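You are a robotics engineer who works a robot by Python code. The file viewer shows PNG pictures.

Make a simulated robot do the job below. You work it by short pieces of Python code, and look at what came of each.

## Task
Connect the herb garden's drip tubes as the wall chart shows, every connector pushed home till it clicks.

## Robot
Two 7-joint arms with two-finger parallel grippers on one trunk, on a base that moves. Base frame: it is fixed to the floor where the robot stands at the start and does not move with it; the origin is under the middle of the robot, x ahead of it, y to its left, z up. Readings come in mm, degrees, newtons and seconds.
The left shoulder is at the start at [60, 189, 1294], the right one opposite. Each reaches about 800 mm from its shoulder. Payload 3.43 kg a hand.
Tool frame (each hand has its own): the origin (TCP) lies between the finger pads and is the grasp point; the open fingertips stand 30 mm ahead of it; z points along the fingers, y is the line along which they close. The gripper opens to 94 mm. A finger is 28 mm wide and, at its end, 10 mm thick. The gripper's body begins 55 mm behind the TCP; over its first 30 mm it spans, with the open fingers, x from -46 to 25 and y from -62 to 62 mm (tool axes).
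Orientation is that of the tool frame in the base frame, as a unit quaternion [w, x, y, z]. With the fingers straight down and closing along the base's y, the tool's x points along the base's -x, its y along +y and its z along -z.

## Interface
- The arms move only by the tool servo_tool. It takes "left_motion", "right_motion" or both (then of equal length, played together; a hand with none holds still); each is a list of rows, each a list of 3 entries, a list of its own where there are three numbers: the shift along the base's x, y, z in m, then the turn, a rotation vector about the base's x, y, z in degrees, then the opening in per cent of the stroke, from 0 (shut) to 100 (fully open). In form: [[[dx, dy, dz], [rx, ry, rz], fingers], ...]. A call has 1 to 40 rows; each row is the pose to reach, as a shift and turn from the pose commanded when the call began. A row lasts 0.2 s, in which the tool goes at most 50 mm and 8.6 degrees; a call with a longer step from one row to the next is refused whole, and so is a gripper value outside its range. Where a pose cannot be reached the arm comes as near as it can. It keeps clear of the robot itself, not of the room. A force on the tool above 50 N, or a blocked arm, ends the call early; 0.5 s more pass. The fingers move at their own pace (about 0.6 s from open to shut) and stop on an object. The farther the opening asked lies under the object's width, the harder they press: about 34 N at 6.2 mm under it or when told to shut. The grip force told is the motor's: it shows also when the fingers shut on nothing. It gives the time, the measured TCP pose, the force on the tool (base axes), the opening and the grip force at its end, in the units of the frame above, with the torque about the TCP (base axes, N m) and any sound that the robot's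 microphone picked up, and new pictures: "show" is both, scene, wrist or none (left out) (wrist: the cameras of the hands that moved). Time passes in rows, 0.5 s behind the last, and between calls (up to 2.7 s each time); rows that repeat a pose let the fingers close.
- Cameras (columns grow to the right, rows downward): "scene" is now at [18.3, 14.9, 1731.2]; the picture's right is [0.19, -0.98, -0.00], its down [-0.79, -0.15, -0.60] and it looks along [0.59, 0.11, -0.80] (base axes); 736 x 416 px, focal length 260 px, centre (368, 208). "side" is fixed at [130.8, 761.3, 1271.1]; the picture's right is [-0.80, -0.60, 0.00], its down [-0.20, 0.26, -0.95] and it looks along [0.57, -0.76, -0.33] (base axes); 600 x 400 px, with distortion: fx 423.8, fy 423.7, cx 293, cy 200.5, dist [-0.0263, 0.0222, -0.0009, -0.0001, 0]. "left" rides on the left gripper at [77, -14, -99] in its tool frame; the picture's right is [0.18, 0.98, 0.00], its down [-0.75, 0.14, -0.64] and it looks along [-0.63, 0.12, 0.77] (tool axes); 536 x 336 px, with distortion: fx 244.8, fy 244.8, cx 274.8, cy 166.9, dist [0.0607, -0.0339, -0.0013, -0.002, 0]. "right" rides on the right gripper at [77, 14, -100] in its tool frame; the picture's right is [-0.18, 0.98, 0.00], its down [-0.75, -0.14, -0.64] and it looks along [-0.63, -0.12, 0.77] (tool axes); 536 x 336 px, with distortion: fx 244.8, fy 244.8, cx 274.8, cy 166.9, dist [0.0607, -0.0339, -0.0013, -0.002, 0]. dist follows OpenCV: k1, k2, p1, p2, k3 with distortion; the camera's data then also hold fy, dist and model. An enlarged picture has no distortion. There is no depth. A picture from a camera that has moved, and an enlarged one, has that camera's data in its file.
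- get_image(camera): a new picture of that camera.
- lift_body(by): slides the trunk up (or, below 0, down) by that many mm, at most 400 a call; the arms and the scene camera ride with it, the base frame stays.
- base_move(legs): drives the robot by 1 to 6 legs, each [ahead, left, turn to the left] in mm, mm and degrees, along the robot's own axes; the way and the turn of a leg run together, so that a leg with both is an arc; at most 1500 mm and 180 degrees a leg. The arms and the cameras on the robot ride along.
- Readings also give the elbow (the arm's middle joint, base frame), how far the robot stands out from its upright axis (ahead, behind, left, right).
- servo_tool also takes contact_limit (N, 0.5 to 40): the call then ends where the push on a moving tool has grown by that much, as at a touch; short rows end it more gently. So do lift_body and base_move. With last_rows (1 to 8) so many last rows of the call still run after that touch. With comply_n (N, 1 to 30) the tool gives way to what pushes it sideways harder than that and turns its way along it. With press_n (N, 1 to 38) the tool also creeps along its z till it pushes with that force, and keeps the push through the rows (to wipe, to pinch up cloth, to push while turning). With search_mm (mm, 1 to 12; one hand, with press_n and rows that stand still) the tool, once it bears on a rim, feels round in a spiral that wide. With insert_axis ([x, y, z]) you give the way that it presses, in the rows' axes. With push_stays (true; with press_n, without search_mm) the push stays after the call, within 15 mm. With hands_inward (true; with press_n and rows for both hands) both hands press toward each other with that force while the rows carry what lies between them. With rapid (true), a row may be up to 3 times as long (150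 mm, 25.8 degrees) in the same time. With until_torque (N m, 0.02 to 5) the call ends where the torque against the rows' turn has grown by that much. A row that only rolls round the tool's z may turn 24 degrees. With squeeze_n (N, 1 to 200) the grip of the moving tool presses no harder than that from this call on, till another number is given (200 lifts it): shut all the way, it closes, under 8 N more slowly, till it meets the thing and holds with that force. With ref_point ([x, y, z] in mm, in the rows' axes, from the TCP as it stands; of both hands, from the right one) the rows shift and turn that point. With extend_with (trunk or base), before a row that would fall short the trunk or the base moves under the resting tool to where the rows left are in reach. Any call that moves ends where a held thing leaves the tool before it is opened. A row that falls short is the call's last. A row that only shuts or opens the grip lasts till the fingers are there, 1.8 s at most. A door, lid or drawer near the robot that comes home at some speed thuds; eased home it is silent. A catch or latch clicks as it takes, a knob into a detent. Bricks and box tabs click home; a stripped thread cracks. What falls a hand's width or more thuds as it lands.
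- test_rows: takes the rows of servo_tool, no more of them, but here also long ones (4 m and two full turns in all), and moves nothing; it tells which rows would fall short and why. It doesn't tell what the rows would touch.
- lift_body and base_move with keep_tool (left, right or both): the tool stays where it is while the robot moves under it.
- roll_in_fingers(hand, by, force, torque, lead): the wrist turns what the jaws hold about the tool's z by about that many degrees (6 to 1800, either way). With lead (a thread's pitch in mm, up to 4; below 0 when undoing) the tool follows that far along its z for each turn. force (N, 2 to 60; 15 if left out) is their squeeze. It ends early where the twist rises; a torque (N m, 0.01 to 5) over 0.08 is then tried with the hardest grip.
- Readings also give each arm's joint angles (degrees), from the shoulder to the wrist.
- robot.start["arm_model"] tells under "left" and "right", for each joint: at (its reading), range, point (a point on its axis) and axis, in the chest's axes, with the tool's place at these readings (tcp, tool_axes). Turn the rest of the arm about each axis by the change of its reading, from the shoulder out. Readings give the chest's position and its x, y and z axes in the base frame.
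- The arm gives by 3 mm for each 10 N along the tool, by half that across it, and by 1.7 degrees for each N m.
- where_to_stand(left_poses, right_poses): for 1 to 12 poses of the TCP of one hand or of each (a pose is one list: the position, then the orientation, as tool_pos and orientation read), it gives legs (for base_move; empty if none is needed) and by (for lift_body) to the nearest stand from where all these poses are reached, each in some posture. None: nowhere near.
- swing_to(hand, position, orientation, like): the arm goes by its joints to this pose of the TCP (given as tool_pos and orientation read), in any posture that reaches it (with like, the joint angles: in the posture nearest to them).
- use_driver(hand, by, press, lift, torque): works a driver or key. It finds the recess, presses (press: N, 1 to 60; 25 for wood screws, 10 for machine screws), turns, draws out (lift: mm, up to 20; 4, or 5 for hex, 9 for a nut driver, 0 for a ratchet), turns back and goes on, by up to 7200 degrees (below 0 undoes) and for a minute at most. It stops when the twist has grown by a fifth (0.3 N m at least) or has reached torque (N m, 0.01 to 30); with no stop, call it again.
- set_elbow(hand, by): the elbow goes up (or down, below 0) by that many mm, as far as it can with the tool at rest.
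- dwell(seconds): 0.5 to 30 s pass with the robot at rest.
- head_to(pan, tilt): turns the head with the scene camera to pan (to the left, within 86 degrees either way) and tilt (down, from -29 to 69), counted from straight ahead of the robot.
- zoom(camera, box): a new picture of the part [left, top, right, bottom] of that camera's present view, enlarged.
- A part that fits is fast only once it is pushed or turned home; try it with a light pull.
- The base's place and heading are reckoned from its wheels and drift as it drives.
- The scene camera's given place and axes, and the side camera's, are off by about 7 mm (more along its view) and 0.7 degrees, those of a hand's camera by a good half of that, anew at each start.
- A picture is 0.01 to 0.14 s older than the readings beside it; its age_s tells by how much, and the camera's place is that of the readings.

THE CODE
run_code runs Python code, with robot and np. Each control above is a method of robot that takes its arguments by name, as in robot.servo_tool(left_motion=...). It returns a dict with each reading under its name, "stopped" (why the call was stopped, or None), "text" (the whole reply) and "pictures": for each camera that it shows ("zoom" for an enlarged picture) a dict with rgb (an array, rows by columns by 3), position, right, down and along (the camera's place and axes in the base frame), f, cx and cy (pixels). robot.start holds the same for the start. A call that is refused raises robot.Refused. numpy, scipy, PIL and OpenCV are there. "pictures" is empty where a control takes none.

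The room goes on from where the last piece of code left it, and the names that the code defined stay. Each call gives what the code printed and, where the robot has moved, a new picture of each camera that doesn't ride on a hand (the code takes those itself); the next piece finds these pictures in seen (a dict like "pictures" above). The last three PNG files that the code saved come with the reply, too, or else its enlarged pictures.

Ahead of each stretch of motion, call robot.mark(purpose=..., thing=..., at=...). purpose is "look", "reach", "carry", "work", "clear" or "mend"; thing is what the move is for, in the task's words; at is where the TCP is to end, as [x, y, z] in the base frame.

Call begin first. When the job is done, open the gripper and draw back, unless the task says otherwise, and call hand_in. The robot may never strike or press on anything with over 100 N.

Request:
begin()

```text
The code runs in /workdir/runs/start0.
clock: 0.0
left_tool_pos: [324.4, 130.2, 1275.6]
left_orientation: [0.0, 0.0, 1.0, 0.001]
left_ft_force: [-0.4, 0.4, 0.0]
left_moment: [0.02, -0.03, -0.01]
left_width: 93.9
left_finger_force: 0.1
left_joint angles: [-12.3, 2.0, -5.2, 129.3, 0.0, 53.9, 12.3]
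left_elbow: [92.4, 184.1, 1612.9]
right_tool_pos: [306.2, -169.3, 1219.5]
right_orientation: [0.0, 0.0, 1.0, 0.0]
right_ft_force: [-0.7, -0.2, -1.2]
right_moment: [0.0, -0.02, -0.02]
right_width: 94.1
right_finger_force: 0.1
right_joint angles: [-4.7, -3.5, 10.3, 132.4, 0.0, 40.8, 4.7]
right_elbow: [103.8, -185.0, 1605.2]
trunk travel left (down, up): [-866.0, 124.0]
robot x, y, heading: [0.8, -0.6, 0.2]
stands out: [372.0, 230.0, 267.0, 260.0]
chest position: [0.4, -1.2, 1293.3]
chest axes: [[1.0, 0.0, -0.0006], [0.0, 1.0, 0.0001], [0.0006, -0.0001, 1.0]]
head pan, tilt: [11.0, 53.3]
at 0 s; pictures: scene, side
```

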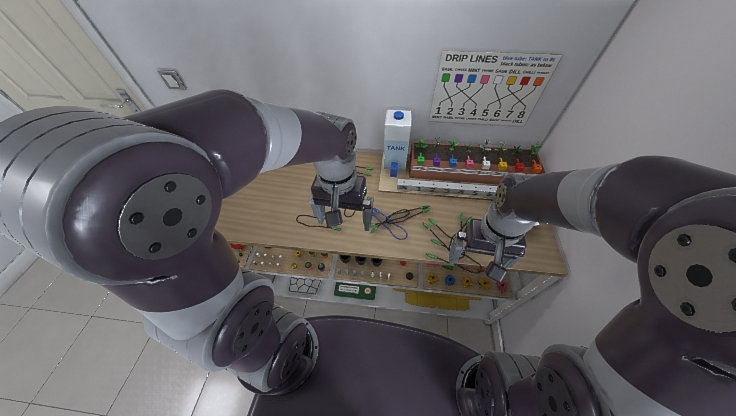

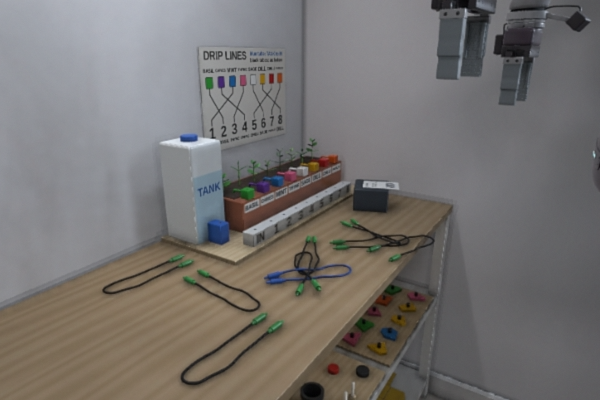

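```python
from PIL import Image
import cv2
def save(p,name):
    Image.fromarray(np.asarray(p['rgb']).astype(np.uint8)).save(name)
r=robot.zoom(camera='scene',box=[420,40,580,135]); save(r['pictures']['zoom'],'z1.png'); print({k:v for k,v in r['pictures']['zoom'].items() if k!='rgb'}, r['pictures']['zoom']['rgb'].shape)
r=robot.zoom(camera='scene',box=[370,110,570,220]); save(r['pictures']['zoom'],'z2.png')
r=robot.zoom(camera='side',box=[150,120,420,280]); save(r['pictures']['zoom'],'z3.png')
print(robot.start.keys())
print(robot.start['arm_model'])
```

```text
{'position': array([  18.3,   14.9, 1731.2]), 'right': array([ 1.910e-01, -9.816e-01, -2.000e-04]), 'down': array([-0.7878, -0.1532, -0.5965]), 'along': array([ 0.5855,  0.1141, -0.8026]), 'f': 1139.7, 'cx': -210.0, 'cy': 735.7, 'age_s': 0.048} (416, 736, 3)
dict_keys(['stopped', 'text', 'clock', 'left_tool_pos', 'left_orientation', 'left_ft_force', 'left_moment', 'left_width', 'left_finger_force', 'left_joint angles', 'left_elbow', 'right_tool_pos', 'right_orientation', 'right_ft_force', 'right_moment', 'right_width', 'right_finger_force', 'right_joint angles', 'right_elbow', 'trunk travel left (down, up)', 'robot x, y, heading', 'stands out', 'chest position', 'chest axes', 'head pan, tilt', 'pictures', 'arm_model'])
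{'left': {'at': [-12.34, 1.98, -5.24, 129.35, 0.01, 53.9, 12.33], 'range': [[-129.0, 129.0], [-18.0, 155.0], [-26.0, 95.0], [2.0, 147.0], [-164.0, 164.0], [-115.0, 55.0], [-172.0, 172.0]], 'point': [[59.3, 188.9, -99.6], [59.2, 188.9, 0.4], [64.5, 187.8, 159.1], [89.4, 182.3, 319.6], [177.7, 163.0, 296.7], [323.0, 131.2, 188.4], [323.0, 131.2, 118.4]], 'axis': [[-0.0006, 0.0001, 1.0], [0.2138, 0.9769, 0.0001], [0.2138, 0.9769, 0.0001], [0.2138, 0.9769, 0.0001], [-0.7898, 0.1728, 0.5885], [0.2137, 0.9769, -0.0001], [-0.0008, 0.0002, 1.0]], 'slides': [False, False, False, False, False, False, False], 'tcp': [323.1, 131.2, -16.6], 'tool_axes': [[-1.0, 0.0002, -0.0008], [0.0002, 1.0, -0.0002], [0.0008, -0.0002, -1.0]]}, 'right': {'at': [-4.73, -3.51, 10.3, 132.37, 0.0, 40.84, 4.72], 'range': [[-129.0, 129.0], [-18.0, 155.0], [-26.0, 95.0], [2.0, 147.0], [-164.0, 164.0], [-115.0, 55.0], [-172.0, 172.0]], 'point': [[59.3, -188.7, -99.6], [59.2, -188.7, 0.4], [49.5, -189.5, 158.9], [102.4, -185.1, 312.5], [185.0, -178.3, 269.7], [305.0, -168.4, 130.7], [305.0, -168.4, 60.7]], 'axis': [[0.0006, -0.0001, -1.0], [-0.0824, 0.9966, -0.0001], [-0.0824, 0.9966, -0.0001], [-0.0824, 0.9966, -0.0001], [0.6522, 0.0538, -0.7561], [-0.0824, 0.9966, -0.0001], [0.0006, -0.0001, -1.0]], 'slides': [False, False, False, False, False, False, False], 'tcp': [305.1, -168.4, -74.3], 'tool_axes': [[-1.0, -0.0001, -0.0006], [-0.0001, 1.0, -0.0001], [0.0006, -0.0001, -1.0]]}}
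at 0 s; pictures: z1.png, z2.png, z3.png
```

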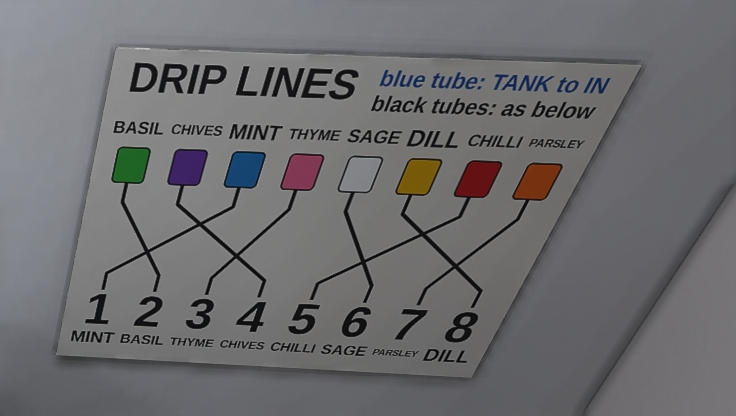

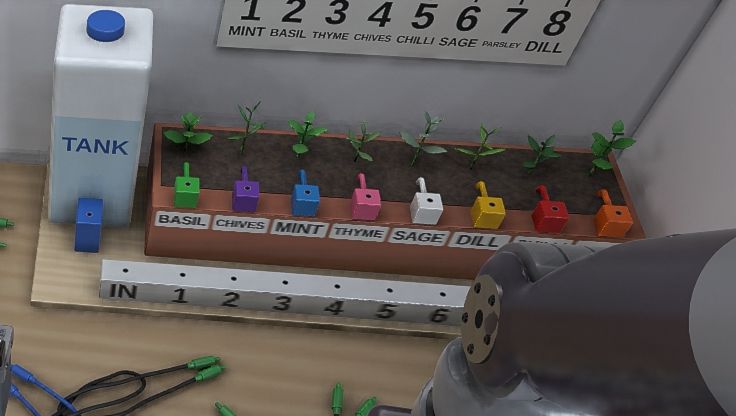

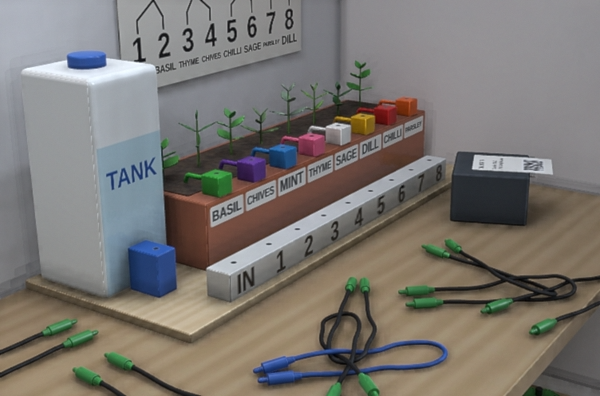

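```python
r=robot.zoom(camera='side',box=[340,160,420,220]); save(r['pictures']['zoom'],'z1.png')
r=robot.zoom(camera='side',box=[250,205,450,315]); save(r['pictures']['zoom'],'z2.png')
r=robot.zoom(camera='scene',box=[280,150,560,300]); save(r['pictures']['zoom'],'z3.png')
```

```text
at 0 s; pictures: z1.png, z2.png, z3.png
```

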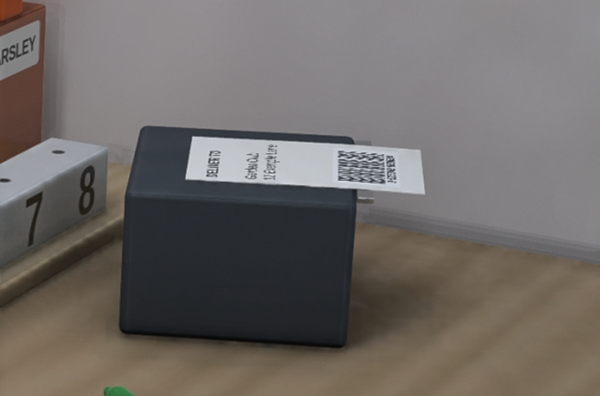

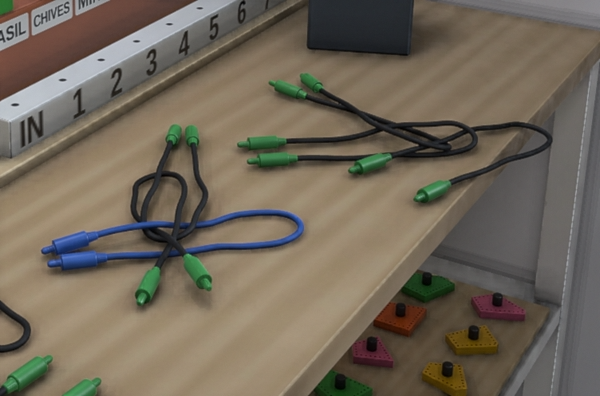

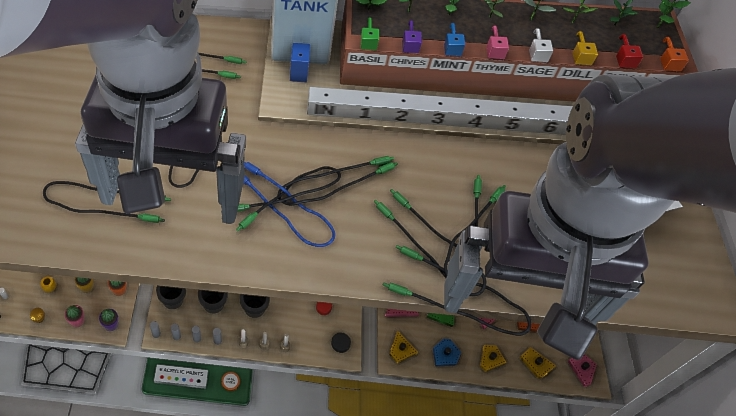

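```python
r=robot.get_image(camera='left'); L0=r['pictures']['left']; save(L0,'l.png'); print({k:v for k,v in L0.items() if k!='rgb'})
r=robot.get_image(camera='right'); R0=r['pictures']['right']; save(R0,'r.png'); print({k:v for k,v in R0.items() if k!='rgb'})
print(r['text'])
for k,p in robot.start['pictures'].items(): print(k,{k:v for k,v in p.items() if k!='rgb'})
```

```text
{'position': array([ 248.6,  115.9, 1376.1]), 'right': array([-0.1839,  0.9829,  0.    ]), 'down': array([0.7538, 0.1411, 0.6418]), 'along': array([ 0.6308,  0.1181, -0.7669]), 'f': 244.8, 'cx': 274.8, 'cy': 166.9, 'fy': 244.8, 'dist': array([ 0.0607, -0.0339, -0.0013, -0.002 ,  0.    ]), 'model': 'radial', 'age_s': 0.023}
{'position': array([ 228.6, -153.8, 1318.9]), 'right': array([0.1837, 0.983 , 0.0011]), 'down': array([ 0.7535, -0.1415,  0.642 ]), 'along': array([ 0.6312, -0.1171, -0.7667]), 'f': 244.8, 'cx': 274.8, 'cy': 166.9, 'fy': 244.8, 'dist': array([ 0.0607, -0.0339, -0.0013, -0.002 ,  0.    ]), 'model': 'radial', 'age_s': 0.026}
taken
scene {'position': array([  18.3,   14.9, 1731.2]), 'right': array([ 1.910e-01, -9.816e-01, -2.000e-04]), 'down': array([-0.7878, -0.1532, -0.5965]), 'along': array([ 0.5855,  0.1141, -0.8026]), 'f': 260.3, 'cx': 368.0, 'cy': 208.0, 'age_s': 0.048}
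right {'position': array([ 228.6, -153.8, 1318.9]), 'right': array([0.1837, 0.983 , 0.0011]), 'down': array([ 0.7535, -0.1415,  0.642 ]), 'along': array([ 0.6312, -0.1171, -0.7667]), 'f': 244.8, 'cx': 274.8, 'cy': 166.9, 'fy': 244.8, 'dist': array([ 0.0607, -0.0339, -0.0013, -0.002 ,  0.    ]), 'model': 'radial', 'age_s': 0.026}
left {'position': array([ 248.6,  115.9, 1376.1]), 'right': array([-0.1839,  0.9829,  0.    ]), 'down': array([0.7538, 0.1411, 0.6418]), 'along': array([ 0.6308,  0.1181, -0.7669]), 'f': 244.8, 'cx': 274.8, 'cy': 166.9, 'fy': 244.8, 'dist': array([ 0.0607, -0.0339, -0.0013, -0.002 ,  0.    ]), 'model': 'radial', 'age_s': 0.023}
side {'position': array([ 130.8,  761.3, 1271.1]), 'right': array([-0.7983, -0.6022,  0.    ]), 'down': array([-0.1957,  0.2595, -0.9457]), 'along': array([ 0.5695, -0.755 , -0.325 ]), 'f': 423.8, 'cx': 293.0, 'cy': 200.5, 'fy': 423.7, 'dist': array([-0.0263,  0.0222, -0.0009, -0.0001,  0.    ]), 'model': 'radial', 'age_s': 0.094}
at 0 s; pictures: l.png, r.png
```

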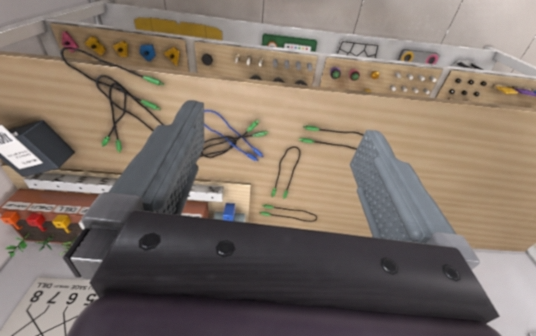

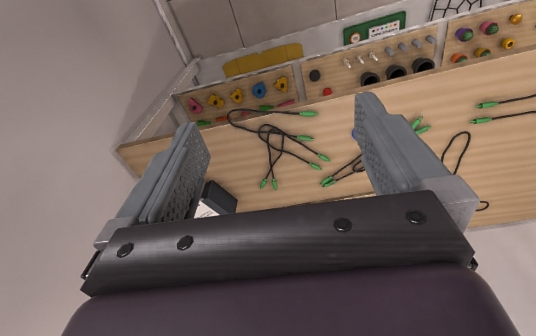

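```python
from scipy.spatial.transform import Rotation as Rot
from scipy.optimize import least_squares
def camR(p): return np.array([p['right'],p['down'],p['along']],float)
def ray(p,u,v):
    fx=p['f']; fy=p.get('fy',fx)
    if 'dist' in p and p['dist'] is not None:
        K=np.array([[fx,0,p['cx']],[0,fy,p['cy']],[0,0,1.]])
        xy=cv2.undistortPoints(np.array([[[u,v]]],float),K,np.array(p['dist'],float))[0,0]
    else: xy=np.array([(u-p['cx'])/fx,(v-p['cy'])/fy])
    d=camR(p).T@np.array([xy[0],xy[1],1.]); return np.array(p['position'],float),d/np.linalg.norm(d)
def proj(p,X):
    X=np.asarray(X,float); c=(X-np.array(p['position']))@camR(p).T
    x=c[...,0]/c[...,2]; y=c[...,1]/c[...,2]
    if 'dist' in p and p['dist'] is not None:
        k1,k2,p1,p2,k3=p['dist']; r2=x*x+y*y; s=1+k1*r2+k2*r2*r2+k3*r2**3
        x,y=x*s+2*p1*x*y+p2*(r2+2*x*x), y*s+p1*(r2+2*y*y)+2*p2*x*y
    return np.stack([p['f']*x+p['cx'],p.get('fy',p['f'])*y+p['cy']],-1)
def onz(p,u,v,z):
    o,d=ray(p,u,v); return o+d*(z-o[2])/d[2]
def tri(obs):
    A=np.zeros((3,3)); b=np.zeros(3); rs=[ray(*o) for o in obs]
    for o,d in rs:
        M=np.eye(3)-np.outer(d,d); A+=M; b+=M@o
    X=np.linalg.solve(A,b)
    return X,[round(float(np.linalg.norm(np.cross(X-o,d))),1) for o,d in rs]
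def Z(cam,box,name=None):
    p=robot.zoom(camera=cam,box=[int(b) for b in box])['pictures']['zoom']
    if name: save(p,name)
    return p
np.set_printoptions(precision=1,suppress=True,linewidth=170)
S1=Z('scene',[380,140,502,209],'z1.png')
D1=Z('side',[195,170,295,255],'z2.png')
D2=Z('side',[265,145,365,225],'z3.png')
```

```text
at 0 s; pictures: z1.png, z2.png, z3.png
```

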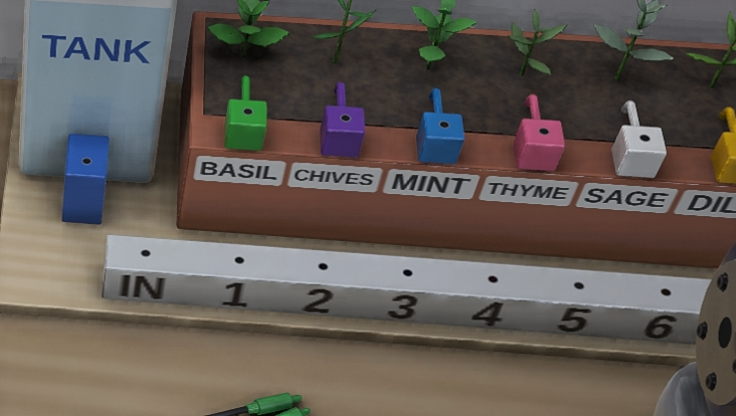

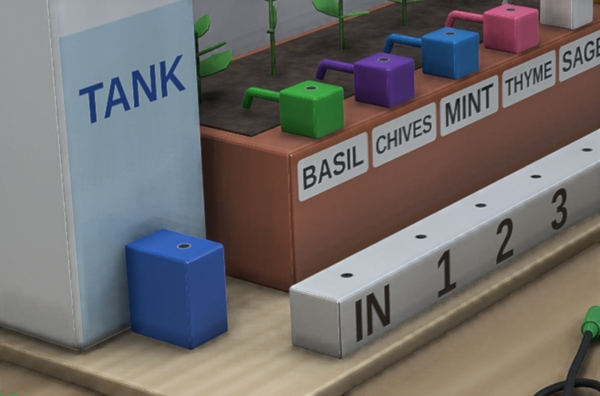

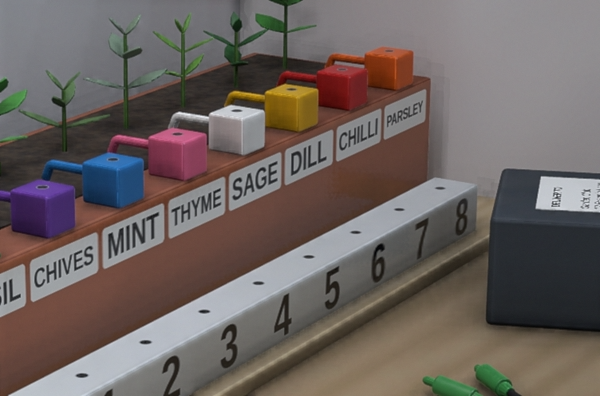

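```python
S2=Z('scene',[450,140,572,209],'z1.png')
pts={'TANK':[(S1,87,160.5),(D1,183.5,245.5)],'IN':[(S1,145.5,253),(D1,346.5,275)],'1':[(S1,239,260),(D1,420.5,236.5)],'2':[(S1,323,266.5),(D1,480.5,205.5)],'3':[(S1,407.5,272.5),(D1,536,176)],'4':[(S1,493,279),(D2,259,283)],'5':[(S1,579,285.5),(D2,308,256.5)],'6':[(S1,666,292),(D2,356,232)],
'BASIL':[(S1,248,111),(D1,310.5,87.5)],'CHIVES':[(S1,345.5,118),(D1,384,59.5)],'MINT':[(S1,444,124.5),(D1,450,32.5)],'THYME':[(S1,543.5,131),(D2,177,133.5)],'SAGE':[(S1,644.5,138),(D2,236,110.5)]}
for k,o in pts.items(): print(k,*tri(o))
S3=Z('scene',[280,180,402,249],'z2.png')
S4=Z('scene',[360,190,482,259],'z3.png')
```

```text
TANK [904.6  60.2 862.5] [7.2, 7.2]
IN [833.1   4.9 844.3] [7.5, 7.5]
1 [838.1 -65.2 844.7] [8.3, 8.3]
2 [ 842.7 -127.6  844.7] [8.9, 8.9]
3 [ 846.9 -189.7  845.6] [9.6, 9.6]
4 [ 851.5 -252.3  845.5] [10.3, 10.3]
5 [ 856.9 -314.8  845.4] [10.6, 10.6]
6 [ 860.9 -377.3  846. ] [11.5, 11.5]
BASIL [911.6 -53.7 926.2] [8.2, 8.2]
CHIVES [ 916.2 -124.8  926.5] [9.1, 9.1]
MINT [ 921.2 -195.7  927.4] [9.5, 9.5]
THYME [ 926.9 -266.9  927.4] [10.4, 10.4]
SAGE [ 932.7 -338.6  927.2] [11.0, 11.0]
at 0 s; pictures: z1.png, z2.png, z3.png
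```

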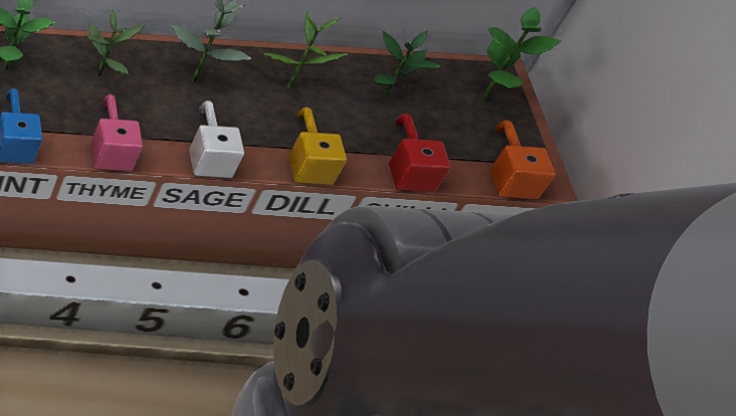

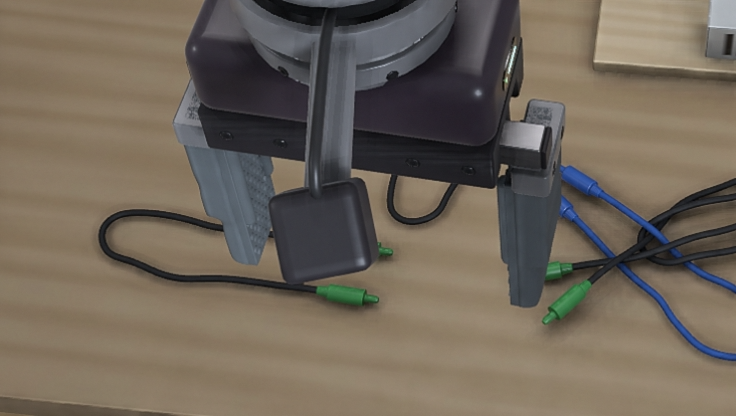

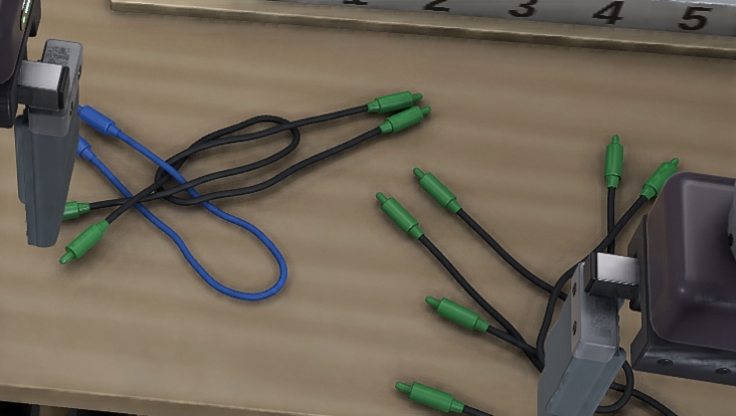

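```python
F1=Z('side',[420,0,570,110],'z1.png')
C1=Z('side',[225,295,325,361],'z2.png')
F2=Z('left',[150,80,260,230],'z3.png')
```

```text
at 0 s; pictures: z1.png, z2.png, z3.png
```

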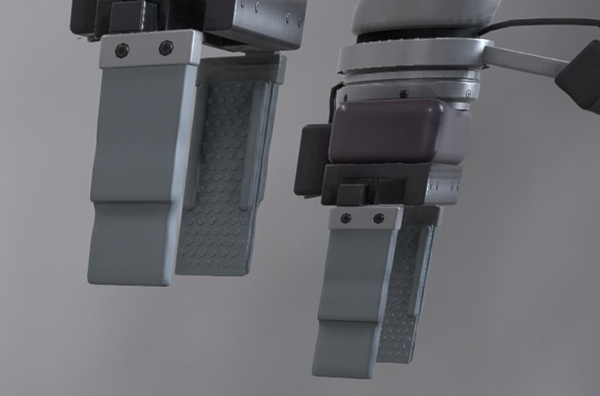

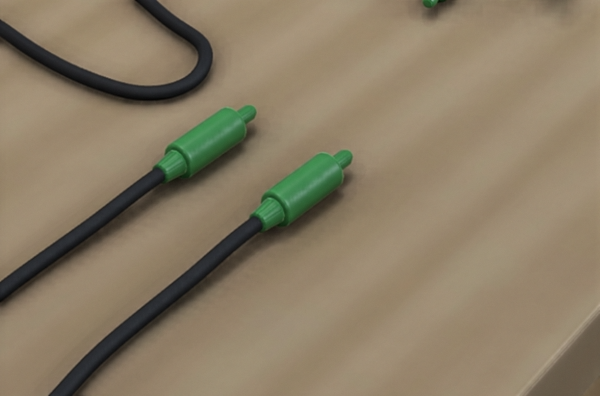

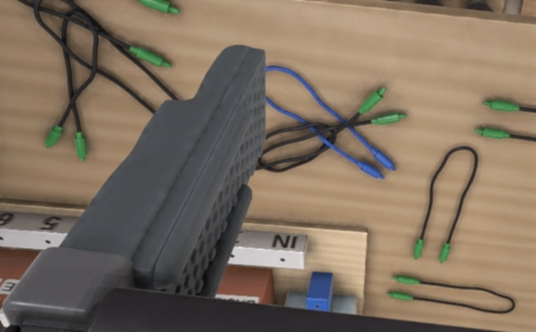

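```python
L1=Z('left',[190,100,380,230],'z1.png')
R1=Z('right',[205,85,365,200],'z2.png')
L2=Z('left',[45,35,205,200],'z3.png')
```

```text
at 0 s; pictures: z1.png, z2.png, z3.png
```

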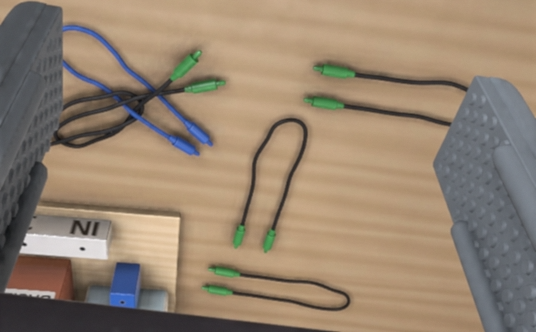

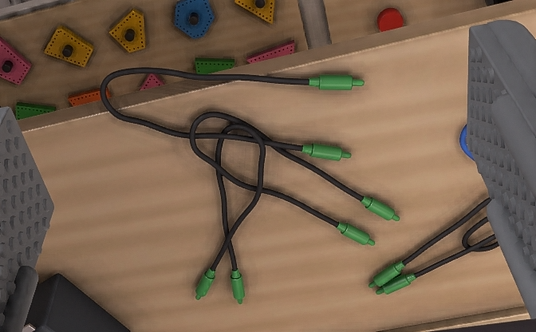

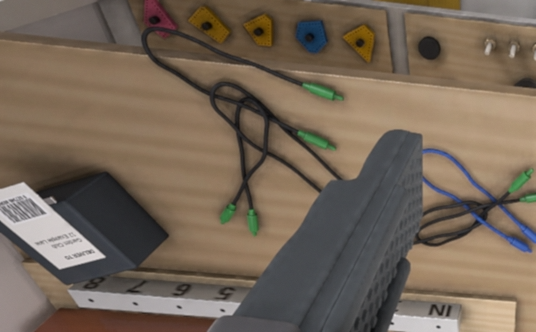

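```python
import time, os
print(os.cpu_count())
SIZES={'scene':(736,416),'side':(600,400),'left':(536,336),'right':(536,336)}
def mosaic(cam,box,scale=4):
    """pinhole picture made from zoom tiles; box in the camera's own pixels"""
    W,H=SIZES[cam]; tw,th=W/scale,H/scale
    nx=int(np.ceil((box[2]-box[0])/(tw*0.85))); ny=int(np.ceil((box[3]-box[1])/(th*0.85)))
    tiles=[]
    for i in range(nx):
        for j in range(ny):
            cx=box[0]+(i+.5)*(box[2]-box[0])/nx; cy=box[1]+(j+.5)*(box[3]-box[1])/ny
            l=min(max(cx-tw/2,0),W-tw); t=min(max(cy-th/2,0),H-th)
            tiles.append(Z(cam,[l,t,l+tw,t+th]))
    f=np.mean([t['f'] for t in tiles])
    ext=np.array([[(-t['cx'])/t['f'],(-t['cy'])/t['f'],(t['rgb'].shape[1]-t['cx'])/t['f'],(t['rgb'].shape[0]-t['cy'])/t['f']] for t in tiles])
    x0,y0,x1,y1=ext[:,0].min(),ext[:,1].min(),ext[:,2].max(),ext[:,3].max()
    w,h=int((x1-x0)*f),int((y1-y0)*f); cx,cy=-x0*f,-y0*f
    acc=np.zeros((h,w,3)); ws=np.zeros((h,w))
    for t in tiles:
        s=f/t['f']; M=np.array([[s,0,cx-s*t['cx']],[0,s,cy-s*t['cy']]])
        hh,ww=t['rgb'].shape[:2]
        wt=np.minimum(np.minimum(np.arange(hh),hh-1-np.arange(hh))[:,None],np.minimum(np.arange(ww),ww-1-np.arange(ww))[None,:]).astype(np.float32)**2
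        a=cv2.warpAffine(t['rgb'].astype(np.float32),M,(w,h)); b=cv2.warpAffine(wt,M,(w,h))
        acc+=a*b[...,None]; ws+=b
    out={k:tiles[0][k] for k in('position','right','down','along')}
    out.update(rgb=(acc/np.maximum(ws,1e-6)[...,None]).clip(0,255).astype(np.uint8),f=f,cx=cx,cy=cy)
    return out
t0=time.time()
MS=mosaic('scene',[285,135,560,285],5); print(time.time()-t0,MS['rgb'].shape)
MD=mosaic('side',[95,150,440,390],4)
ML=mosaic('left',[55,40,370,228],4)
MR=mosaic('right',[215,85,530,200],4)
print(time.time()-t0)
def blobs(p,color='green',amin=60):
    hsv=cv2.cvtColor(p['rgb'],cv2.COLOR_RGB2HSV)
    if color=='green': m=(hsv[...,0]>45)&(hsv[...,0]<85)&(hsv[...,1]>80)&(hsv[...,2]>35)
    else: m=(hsv[...,0]>100)&(hsv[...,0]<125)&(hsv[...,1]>100)&(hsv[...,2]>40)
    n,lab,st,ce=cv2.connectedComponentsWithStats(m.astype(np.uint8))
    return [dict(c=ce[i],a=st[i,4],mask=lab==i,box=st[i,:4]) for i in range(1,n) if st[i,4]>=amin]
def annot(p,bl,name):
    im=p['rgb'].copy()
    for i,b in enumerate(bl): cv2.putText(im,str(i),(int(b['c'][0])+8,int(b['c'][1])-8),0,0.6,(255,0,0),2)
    Image.fromarray(im).save(name)
BS,BD,BL,BR=[blobs(m) for m in(MS,MD,ML,MR)]
annot(MS,BS,'z1.png');annot(MD,BD,'z2.png');annot(ML,BL,'z3.png')
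```

```text
2
10.892616510391235 (917, 1648, 3)
32.9234676361084
at 0 s; pictures: z1.png, z2.png, z3.png
```

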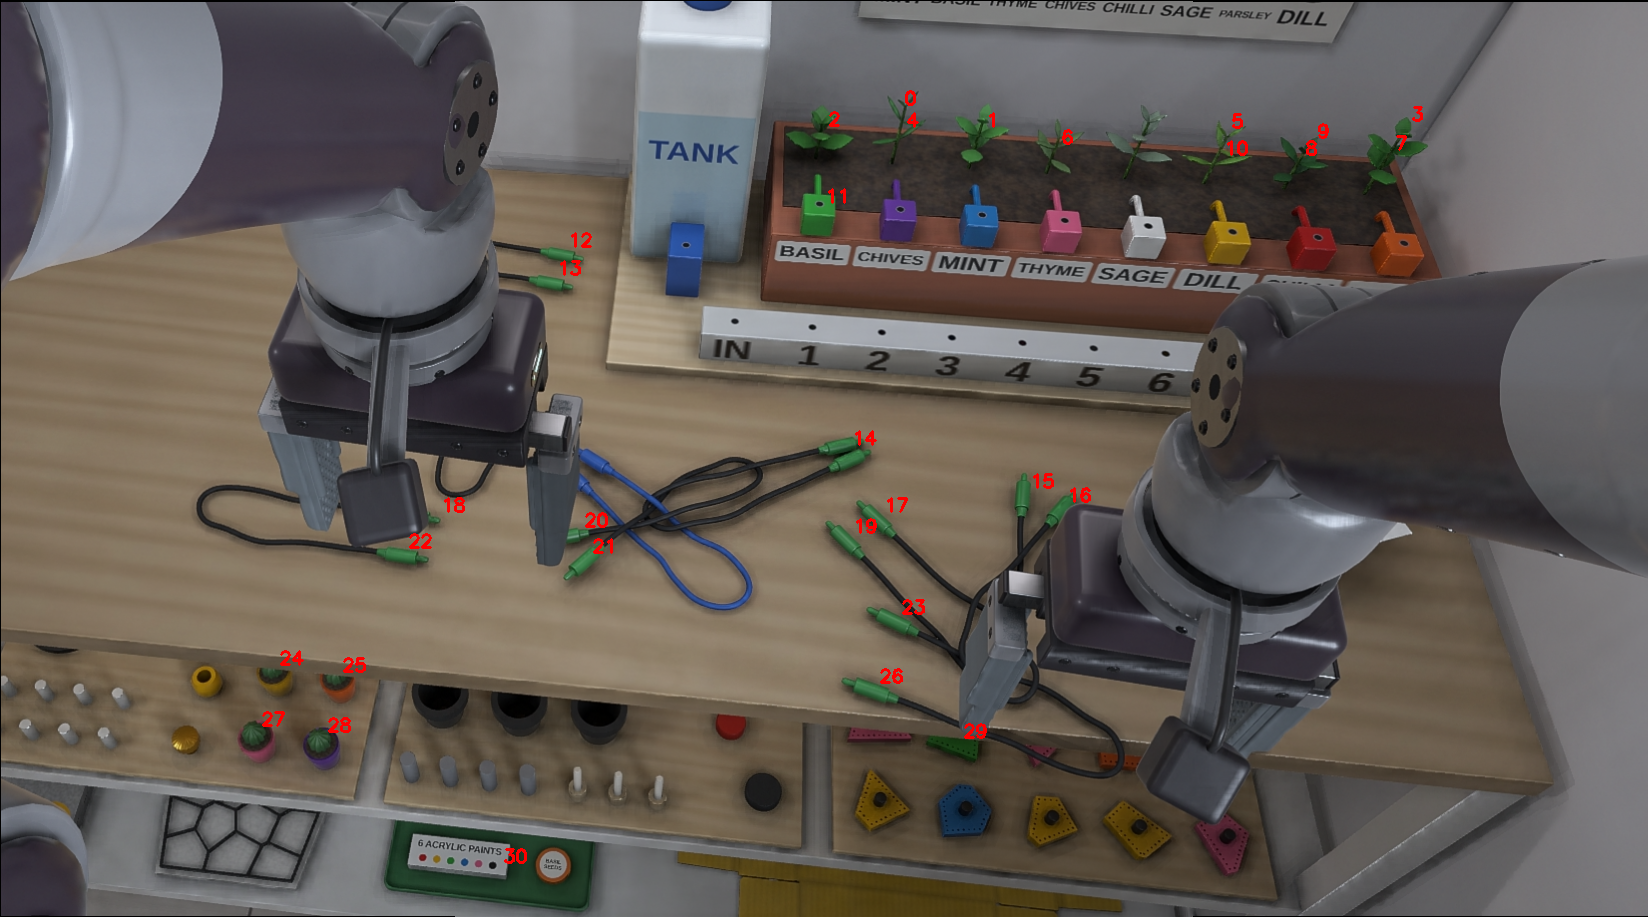

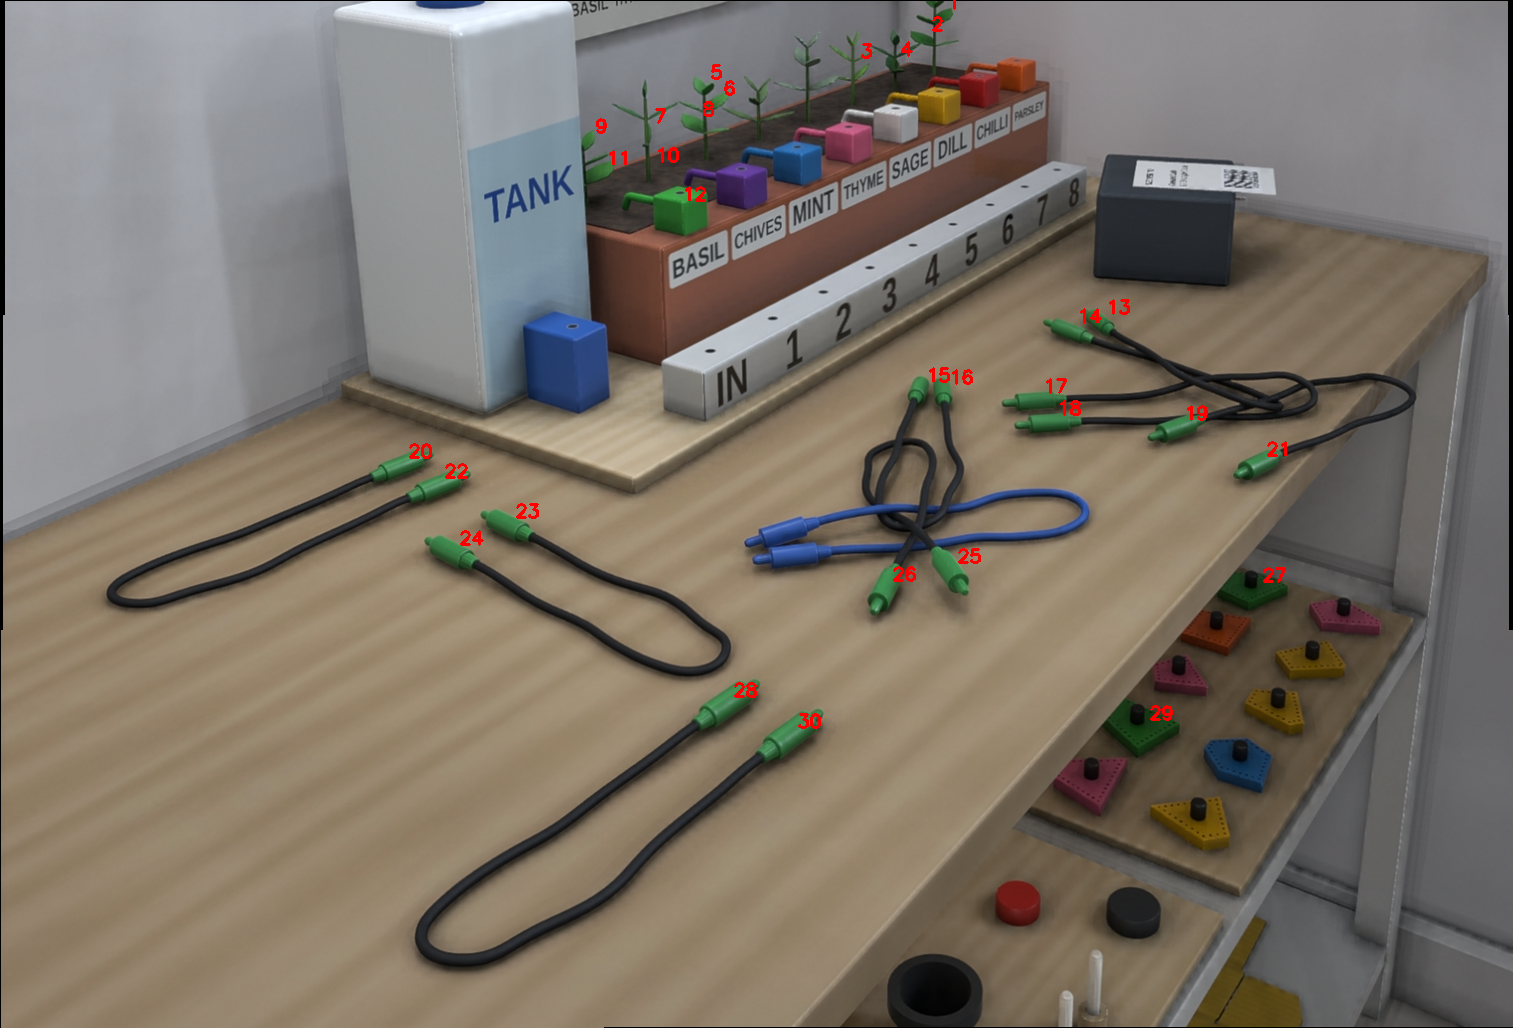

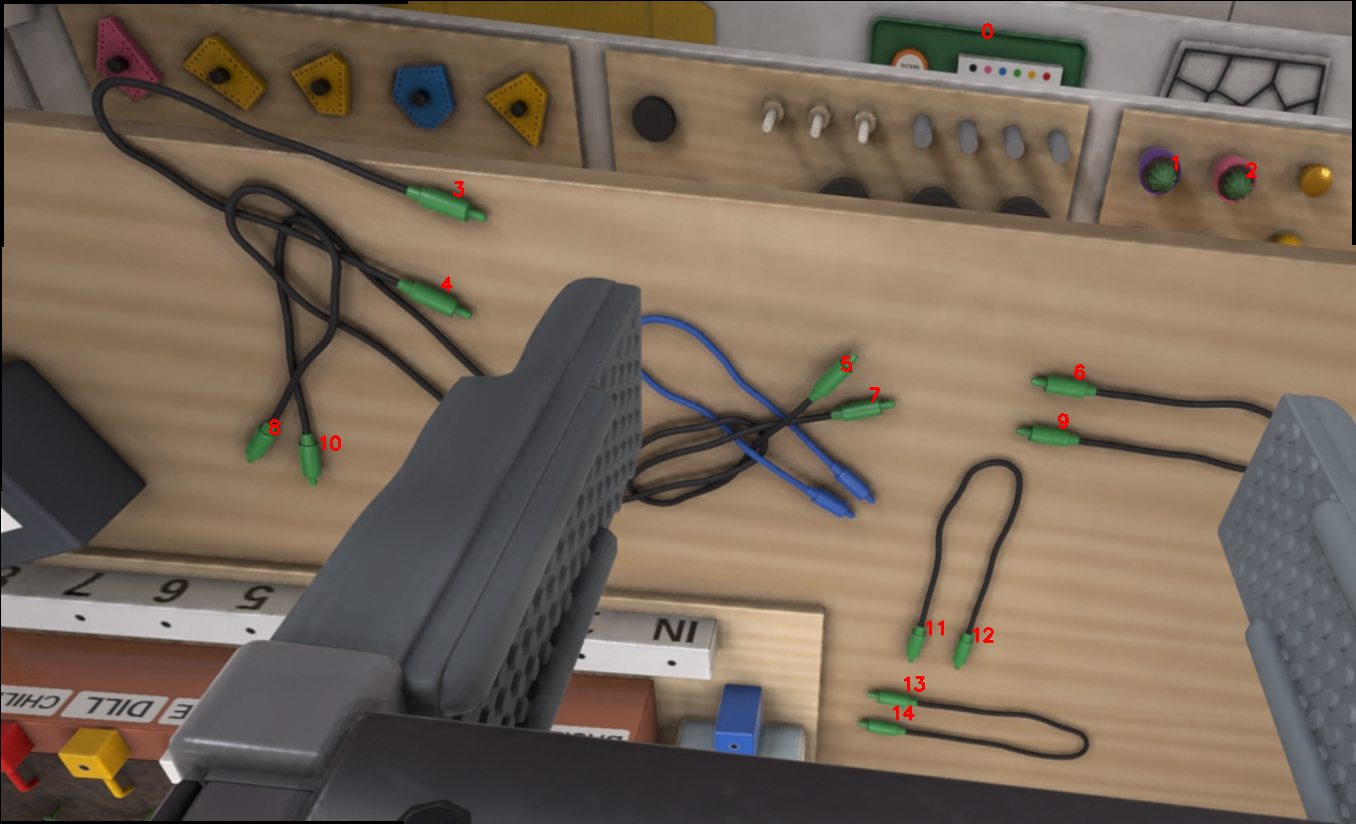

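```python
annot(MR,BR,'z1.png')
def darkspot(p,u,v,r=8):
    g=cv2.cvtColor(p['rgb'],cv2.COLOR_RGB2GRAY).astype(float)
    for _ in range(3):
        ui,vi=int(round(u)),int(round(v))
        w=g[vi-r:vi+r+1,ui-r:ui+r+1]
        th=(np.median(w)+w.min())/2
        m=np.clip(th-w,0,None)
        yy,xx=np.mgrid[-r:r+1,-r:r+1]
        u=ui+(m*xx).sum()/m.sum(); v=vi+(m*yy).sum()/m.sum()
    return u,v
```

```text
at 0 s; pictures: z1.png
```

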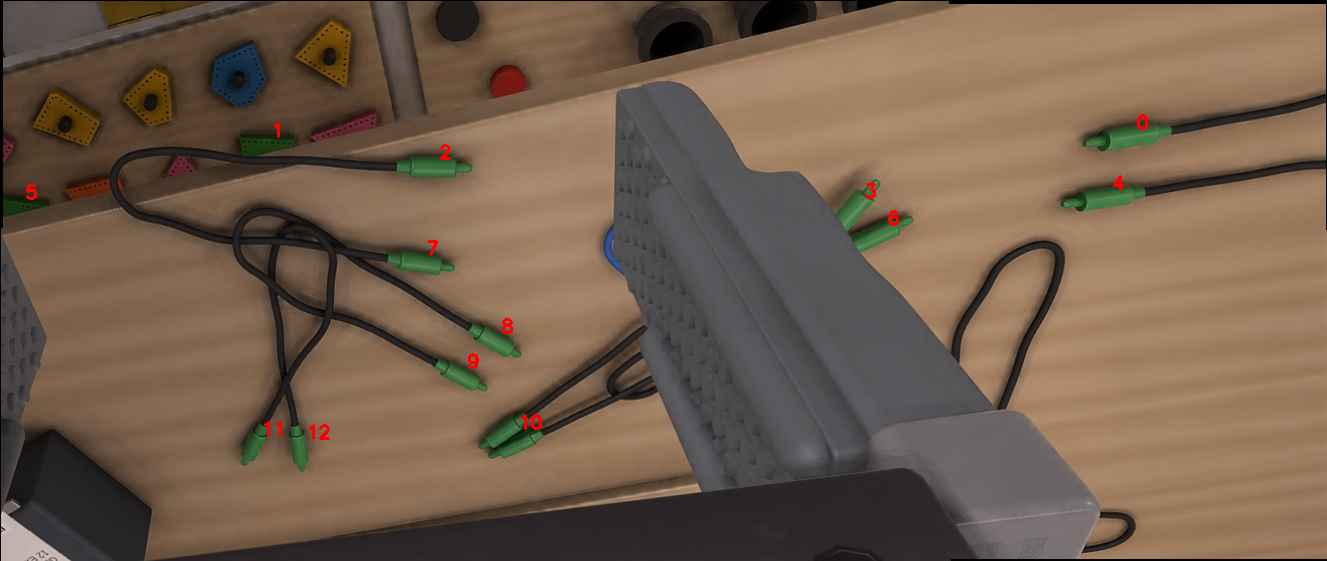

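```python
cams={'S':MS,'D':MD,'L':ML,'R':MR}; BB={'S':BS,'D':BD,'L':BL,'R':BR}
con={'A1':'S12 D20 L14','A2':'S13 D22 L13','B1':'D23 L11','B2':'D24 L12','C1':'D28 L9 R4','C2':'S22 D30 L6 R0','M1':'S21 D25 L5','M2':'D26 L7',
'E1':'S26 D21 L3 R2','E2':'S23 D19 L4 R7','F1':'S15 D14 L10 R12','F2':'L8 R11','G1':'S17 D17 R9','G2':'S19 D18 R8'}
OBS={k:[(s[0],*BB[s[0]][int(s[1:])]['c']) for s in v.split()] for k,v in con.items()}
hol={'TANK':[('S',686,244),('D',572,326),('L',734,746)],'IN':[('S',735,321),('D',710,351),('L',671,663)],'1':[('S',812,327),('D',772,318),('L',581,656)],'2':[('S',882,332),('D',823,292)],'3':[('S',952,337),('D',870,267)],
'4':[('S',1022,343),('D',913,245)],'5':[('S',1094,348),('D',953,224),('L',250,631)],'6':[('S',1165,353),('D',991,205),('L',165,624)],'7':[('D',1025,186),('L',80,617)],
'BASIL':[('S',819,204),('D',680,192)],'CHIVES':[('S',900,210),('D',741,170)],'MINT':[('S',982,215),('D',797,148)],'THYME':[('S',1064,220),('D',848,127)],'SAGE':[('S',1148,226),('D',896,109)],'DILL':[('S',1233,232),('D',938,91),('L',83,767)],'CHILLI':[('S',1318,238),('D',978,75)],'PARSLEY':[('S',1404,243),('D',1016,61)]}
for k,v in hol.items():
    OBS[k]=[]
    for c,u,w in v:
        uu,ww=darkspot(cams[c],u,w,4 if k in('TANK','BASIL','CHIVES','MINT','THYME','SAGE','DILL','CHILLI','PARSLEY') else 6)
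        if np.hypot(uu-u,ww-w)>2: print('odd',k,c,u,w,uu,ww); uu,ww=u,w
        OBS[k].append((c,uu,ww))
def q2R(q): return Rot.from_quat([q[1],q[2],q[3],q[0]]).as_matrix()
st=robot.start
TL=(np.array(st['left_tool_pos']),q2R(st['left_orientation'])); TR=(np.array(st['right_tool_pos']),q2R(st['right_orientation']))
tp=lambda T,p:T[0]+T[1]@np.array(p,float)
known=[('D',F1,tp(TL,[-14,-47,30]),175,275),('D',F1,tp(TL,[14,-47,30]),250,276),('D',F1,tp(TR,[14,-47,30]),412,364),
('L',ML,tp(TL,[14,47,30]),1285,393),('L',ML,tp(TL,[-14,47,30]),1217,533),('L',ML,tp(TL,[14,-47,30]),641,286),
('R',MR,tp(TR,[14,47,30]),616,89),('R',MR,tp(TR,[-14,-47,30]),47,338),('R',MR,tp(TR,[-14,47,30]),613,262)]
for c,p,X,u,v in known: print(c,proj(p,X),u,v)
def adj(p,x):
    q=dict(p); R=Rot.from_rotvec(np.radians(x[3:6])).as_matrix()
    q['position']=np.array(p['position'])+x[:3]
    for k in('right','down','along'): q[k]=R@np.array(p[k])
    return q
names=list(OBS); X0=np.array([tri([(cams[c],u,v) for c,u,v in OBS[k]])[0] for k in names])
flat=[k for k in con if k not in('M1','M2','E2','F2')]; man=['IN']+list('1234567'); pl=['BASIL','CHIVES','MINT','THYME','SAGE','DILL','CHILLI','PARSLEY']
def res(x,useK=True):
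    cs={c:x[6*i:6*i+6] for i,c in enumerate('SDLR')}; P=dict(zip(names,x[24:].reshape(-1,3))); r=[]
    ac={c:adj(cams[c],cs[c]) for c in cs}
    for c in cs:
        s=(1 if c in'SD' else .55); r+=list(cs[c][:3]/(5*s))+list(cs[c][3:]/(.5*s))
    for k in names:
        for c,u,v in OBS[k]: r+=list((proj(ac[c],P[k])-[u,v])/(1.2 if k in con else .7))
    for g in(flat,man,pl):
        z=np.array([P[k][2] for k in g]); r+=list((z-z.mean())/.5)
    if useK:
        for c,p,X,u,v in known: r+=list((proj(adj(p,cs[c]),X)-[u,v])/6)
    return np.array(r)
sol=least_squares(res,np.r_[np.zeros(24),X0.ravel()],loss='soft_l1')
np.set_printoptions(precision=2)
print(sol.x[:24].reshape(4,6),np.sqrt((sol.fun**2).mean()))
P=dict(zip(names,sol.x[24:].reshape(-1,3)))
for k in names: print(k,P[k])
CS={c:sol.x[6*i:6*i+6] for i,c in enumerate('SDLR')}
print(sol.fun[-18:]*6)
```

```text
odd 1 L 581 656 578.875281260045 654.8042430086789
odd MINT D 797 148 797.3074324324324 145.96621621621622
odd THYME D 848 127 850.6692307692308 121.86923076923077
odd SAGE D 896 109 897.0815109343937 103.73161033797217
odd DILL D 938 91 940.5297297297298 82.63783783783784
odd CHILLI D 978 75 971.3076923076923 84.97435897435898
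odd PARSLEY D 1016 61 1012.251282051282 65.84615384615384
D [149.5 263.7] 175 275
D [218.5 265.4] 250 276
D [386.7 351.9] 412 364
L [1247.4  350.9] 1285 393
L [1181.4  497.3] 1217 533
L [605.9 238.7] 641 286
R [605.2  93.3] 616 89
R [ 34.1 347.1] 47 338
R [602.7 260.3] 613 262
[[ 2.15 -3.48 -1.47  0.89  0.2  -0.05]
 [ 3.03  1.83  2.88 -0.04 -0.17  0.59]
 [-3.87 -4.65 -4.02 -0.41 -0.08 -0.31]
 [-0.22 -1.69  0.96 -0.07 -0.01  0.07]] 0.35600538708202334
A1 [932.25 197.54 805.69]
A2 [892.41 200.89 805.65]
B1 [820.61 207.81 805.6 ]
B2 [821.59 247.87 805.59]
C1 [601.62 262.64 805.68]
C2 [561.68 262.77 805.64]
M1 [577.63 109.36 816.19]
M2 [604.48 131.46 805.62]
E1 [ 508.6  -129.13  805.64]
E2 [ 572.14 -143.86  807.03]
F1 [ 715.86 -247.22  805.84]
F2 [ 707.7  -278.45  805.2 ]
G1 [ 669.25 -125.89  805.71]
G2 [ 643.42 -101.39  805.74]
TANK [906.16  72.17 865.82]
IN [834.97  16.85 847.92]
1 [840.1  -52.66 847.99]
2 [ 844.75 -114.6   847.95]
3 [ 849.39 -176.43  847.93]
4 [ 854.01 -238.32  847.97]
5 [ 858.68 -300.06  847.95]
6 [ 863.26 -361.92  847.96]
7 [ 867.75 -423.49  848.02]
BASIL [914.69 -42.47 927.68]
CHIVES [ 920.16 -113.16  927.69]
MINT [ 925.22 -183.96  927.29]
THYME [ 930.72 -254.82  927.46]
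SAGE [ 935.44 -325.73  927.44]
DILL [ 941.67 -396.7   927.48]
CHILLI [ 947.35 -467.63  927.51]
PARSLEY [ 952.3  -538.67  927.41]
[ 0.76 -1.27 -4.59 -0.55  0.88 -3.97 -1.49 -1.38 -2.82  1.17  2.34 -2.46  0.42  0.81 -1.66  4.25 -0.6  -5.5 ]
at 0 s; pictures: none, as the robot has not moved
```

```python
AC={c:adj(cams[c],CS[c]) for c in CS}
def ortho(p,x0,x1,y0,y1,z,s=2.,grid=50):
    # picture: up = +x, left = +y
    xs=np.arange(x1,x0,-1/s); ys=np.arange(y1,y0,-1/s)
    G=np.stack(np.broadcast_arrays(xs[:,None],ys[None,:],np.array(z,float)),-1)
    uv=proj(p,G).astype(np.float32)
    im=cv2.remap(p['rgb'],uv[...,0],uv[...,1],cv2.INTER_CUBIC)
    if grid:
        ov=im.copy()
        for x in np.arange(np.ceil(x0/grid)*grid,x1,grid):
            r=int(round((x1-x)*s)); cv2.line(ov,(0,r),(im.shape[1],r),(255,255,255),1); cv2.putText(im,str(int(x)),(2,r-2),0,.4,(255,0,0),1); cv2.putText(ov,str(int(x)),(2,r-2),0,.4,(255,0,0),1)
        for y in np.arange(np.ceil(y0/grid)*grid,y1,grid):
            c=int(round((y1-y)*s)); cv2.line(ov,(c,0),(c,im.shape[0]),(255,255,255),1); cv2.putText(im,str(int(y)),(c+2,12),0,.4,(255,0,0),1); cv2.putText(ov,str(int(y)),(c+2,12),0,.4,(255,0,0),1)
        im=cv2.addWeighted(im,.7,ov,.3,0)
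    return im
def sv(im,name): Image.fromarray(im).save(name)
sv(ortho(AC['D'],430,1000,-650,520,803,1.3),'z1.png')
sv(ortho(AC['S'],430,1000,-650,520,803,1.3),'z2.png')
pz=adj(Z('right',[280,100,350,150]),CS['R'])
sv(ortho(pz,490,595,-190,-90,805.7,8,10),'z3.png')
```

```text
at 0 s; pictures: z1.png, z2.png, z3.png
```

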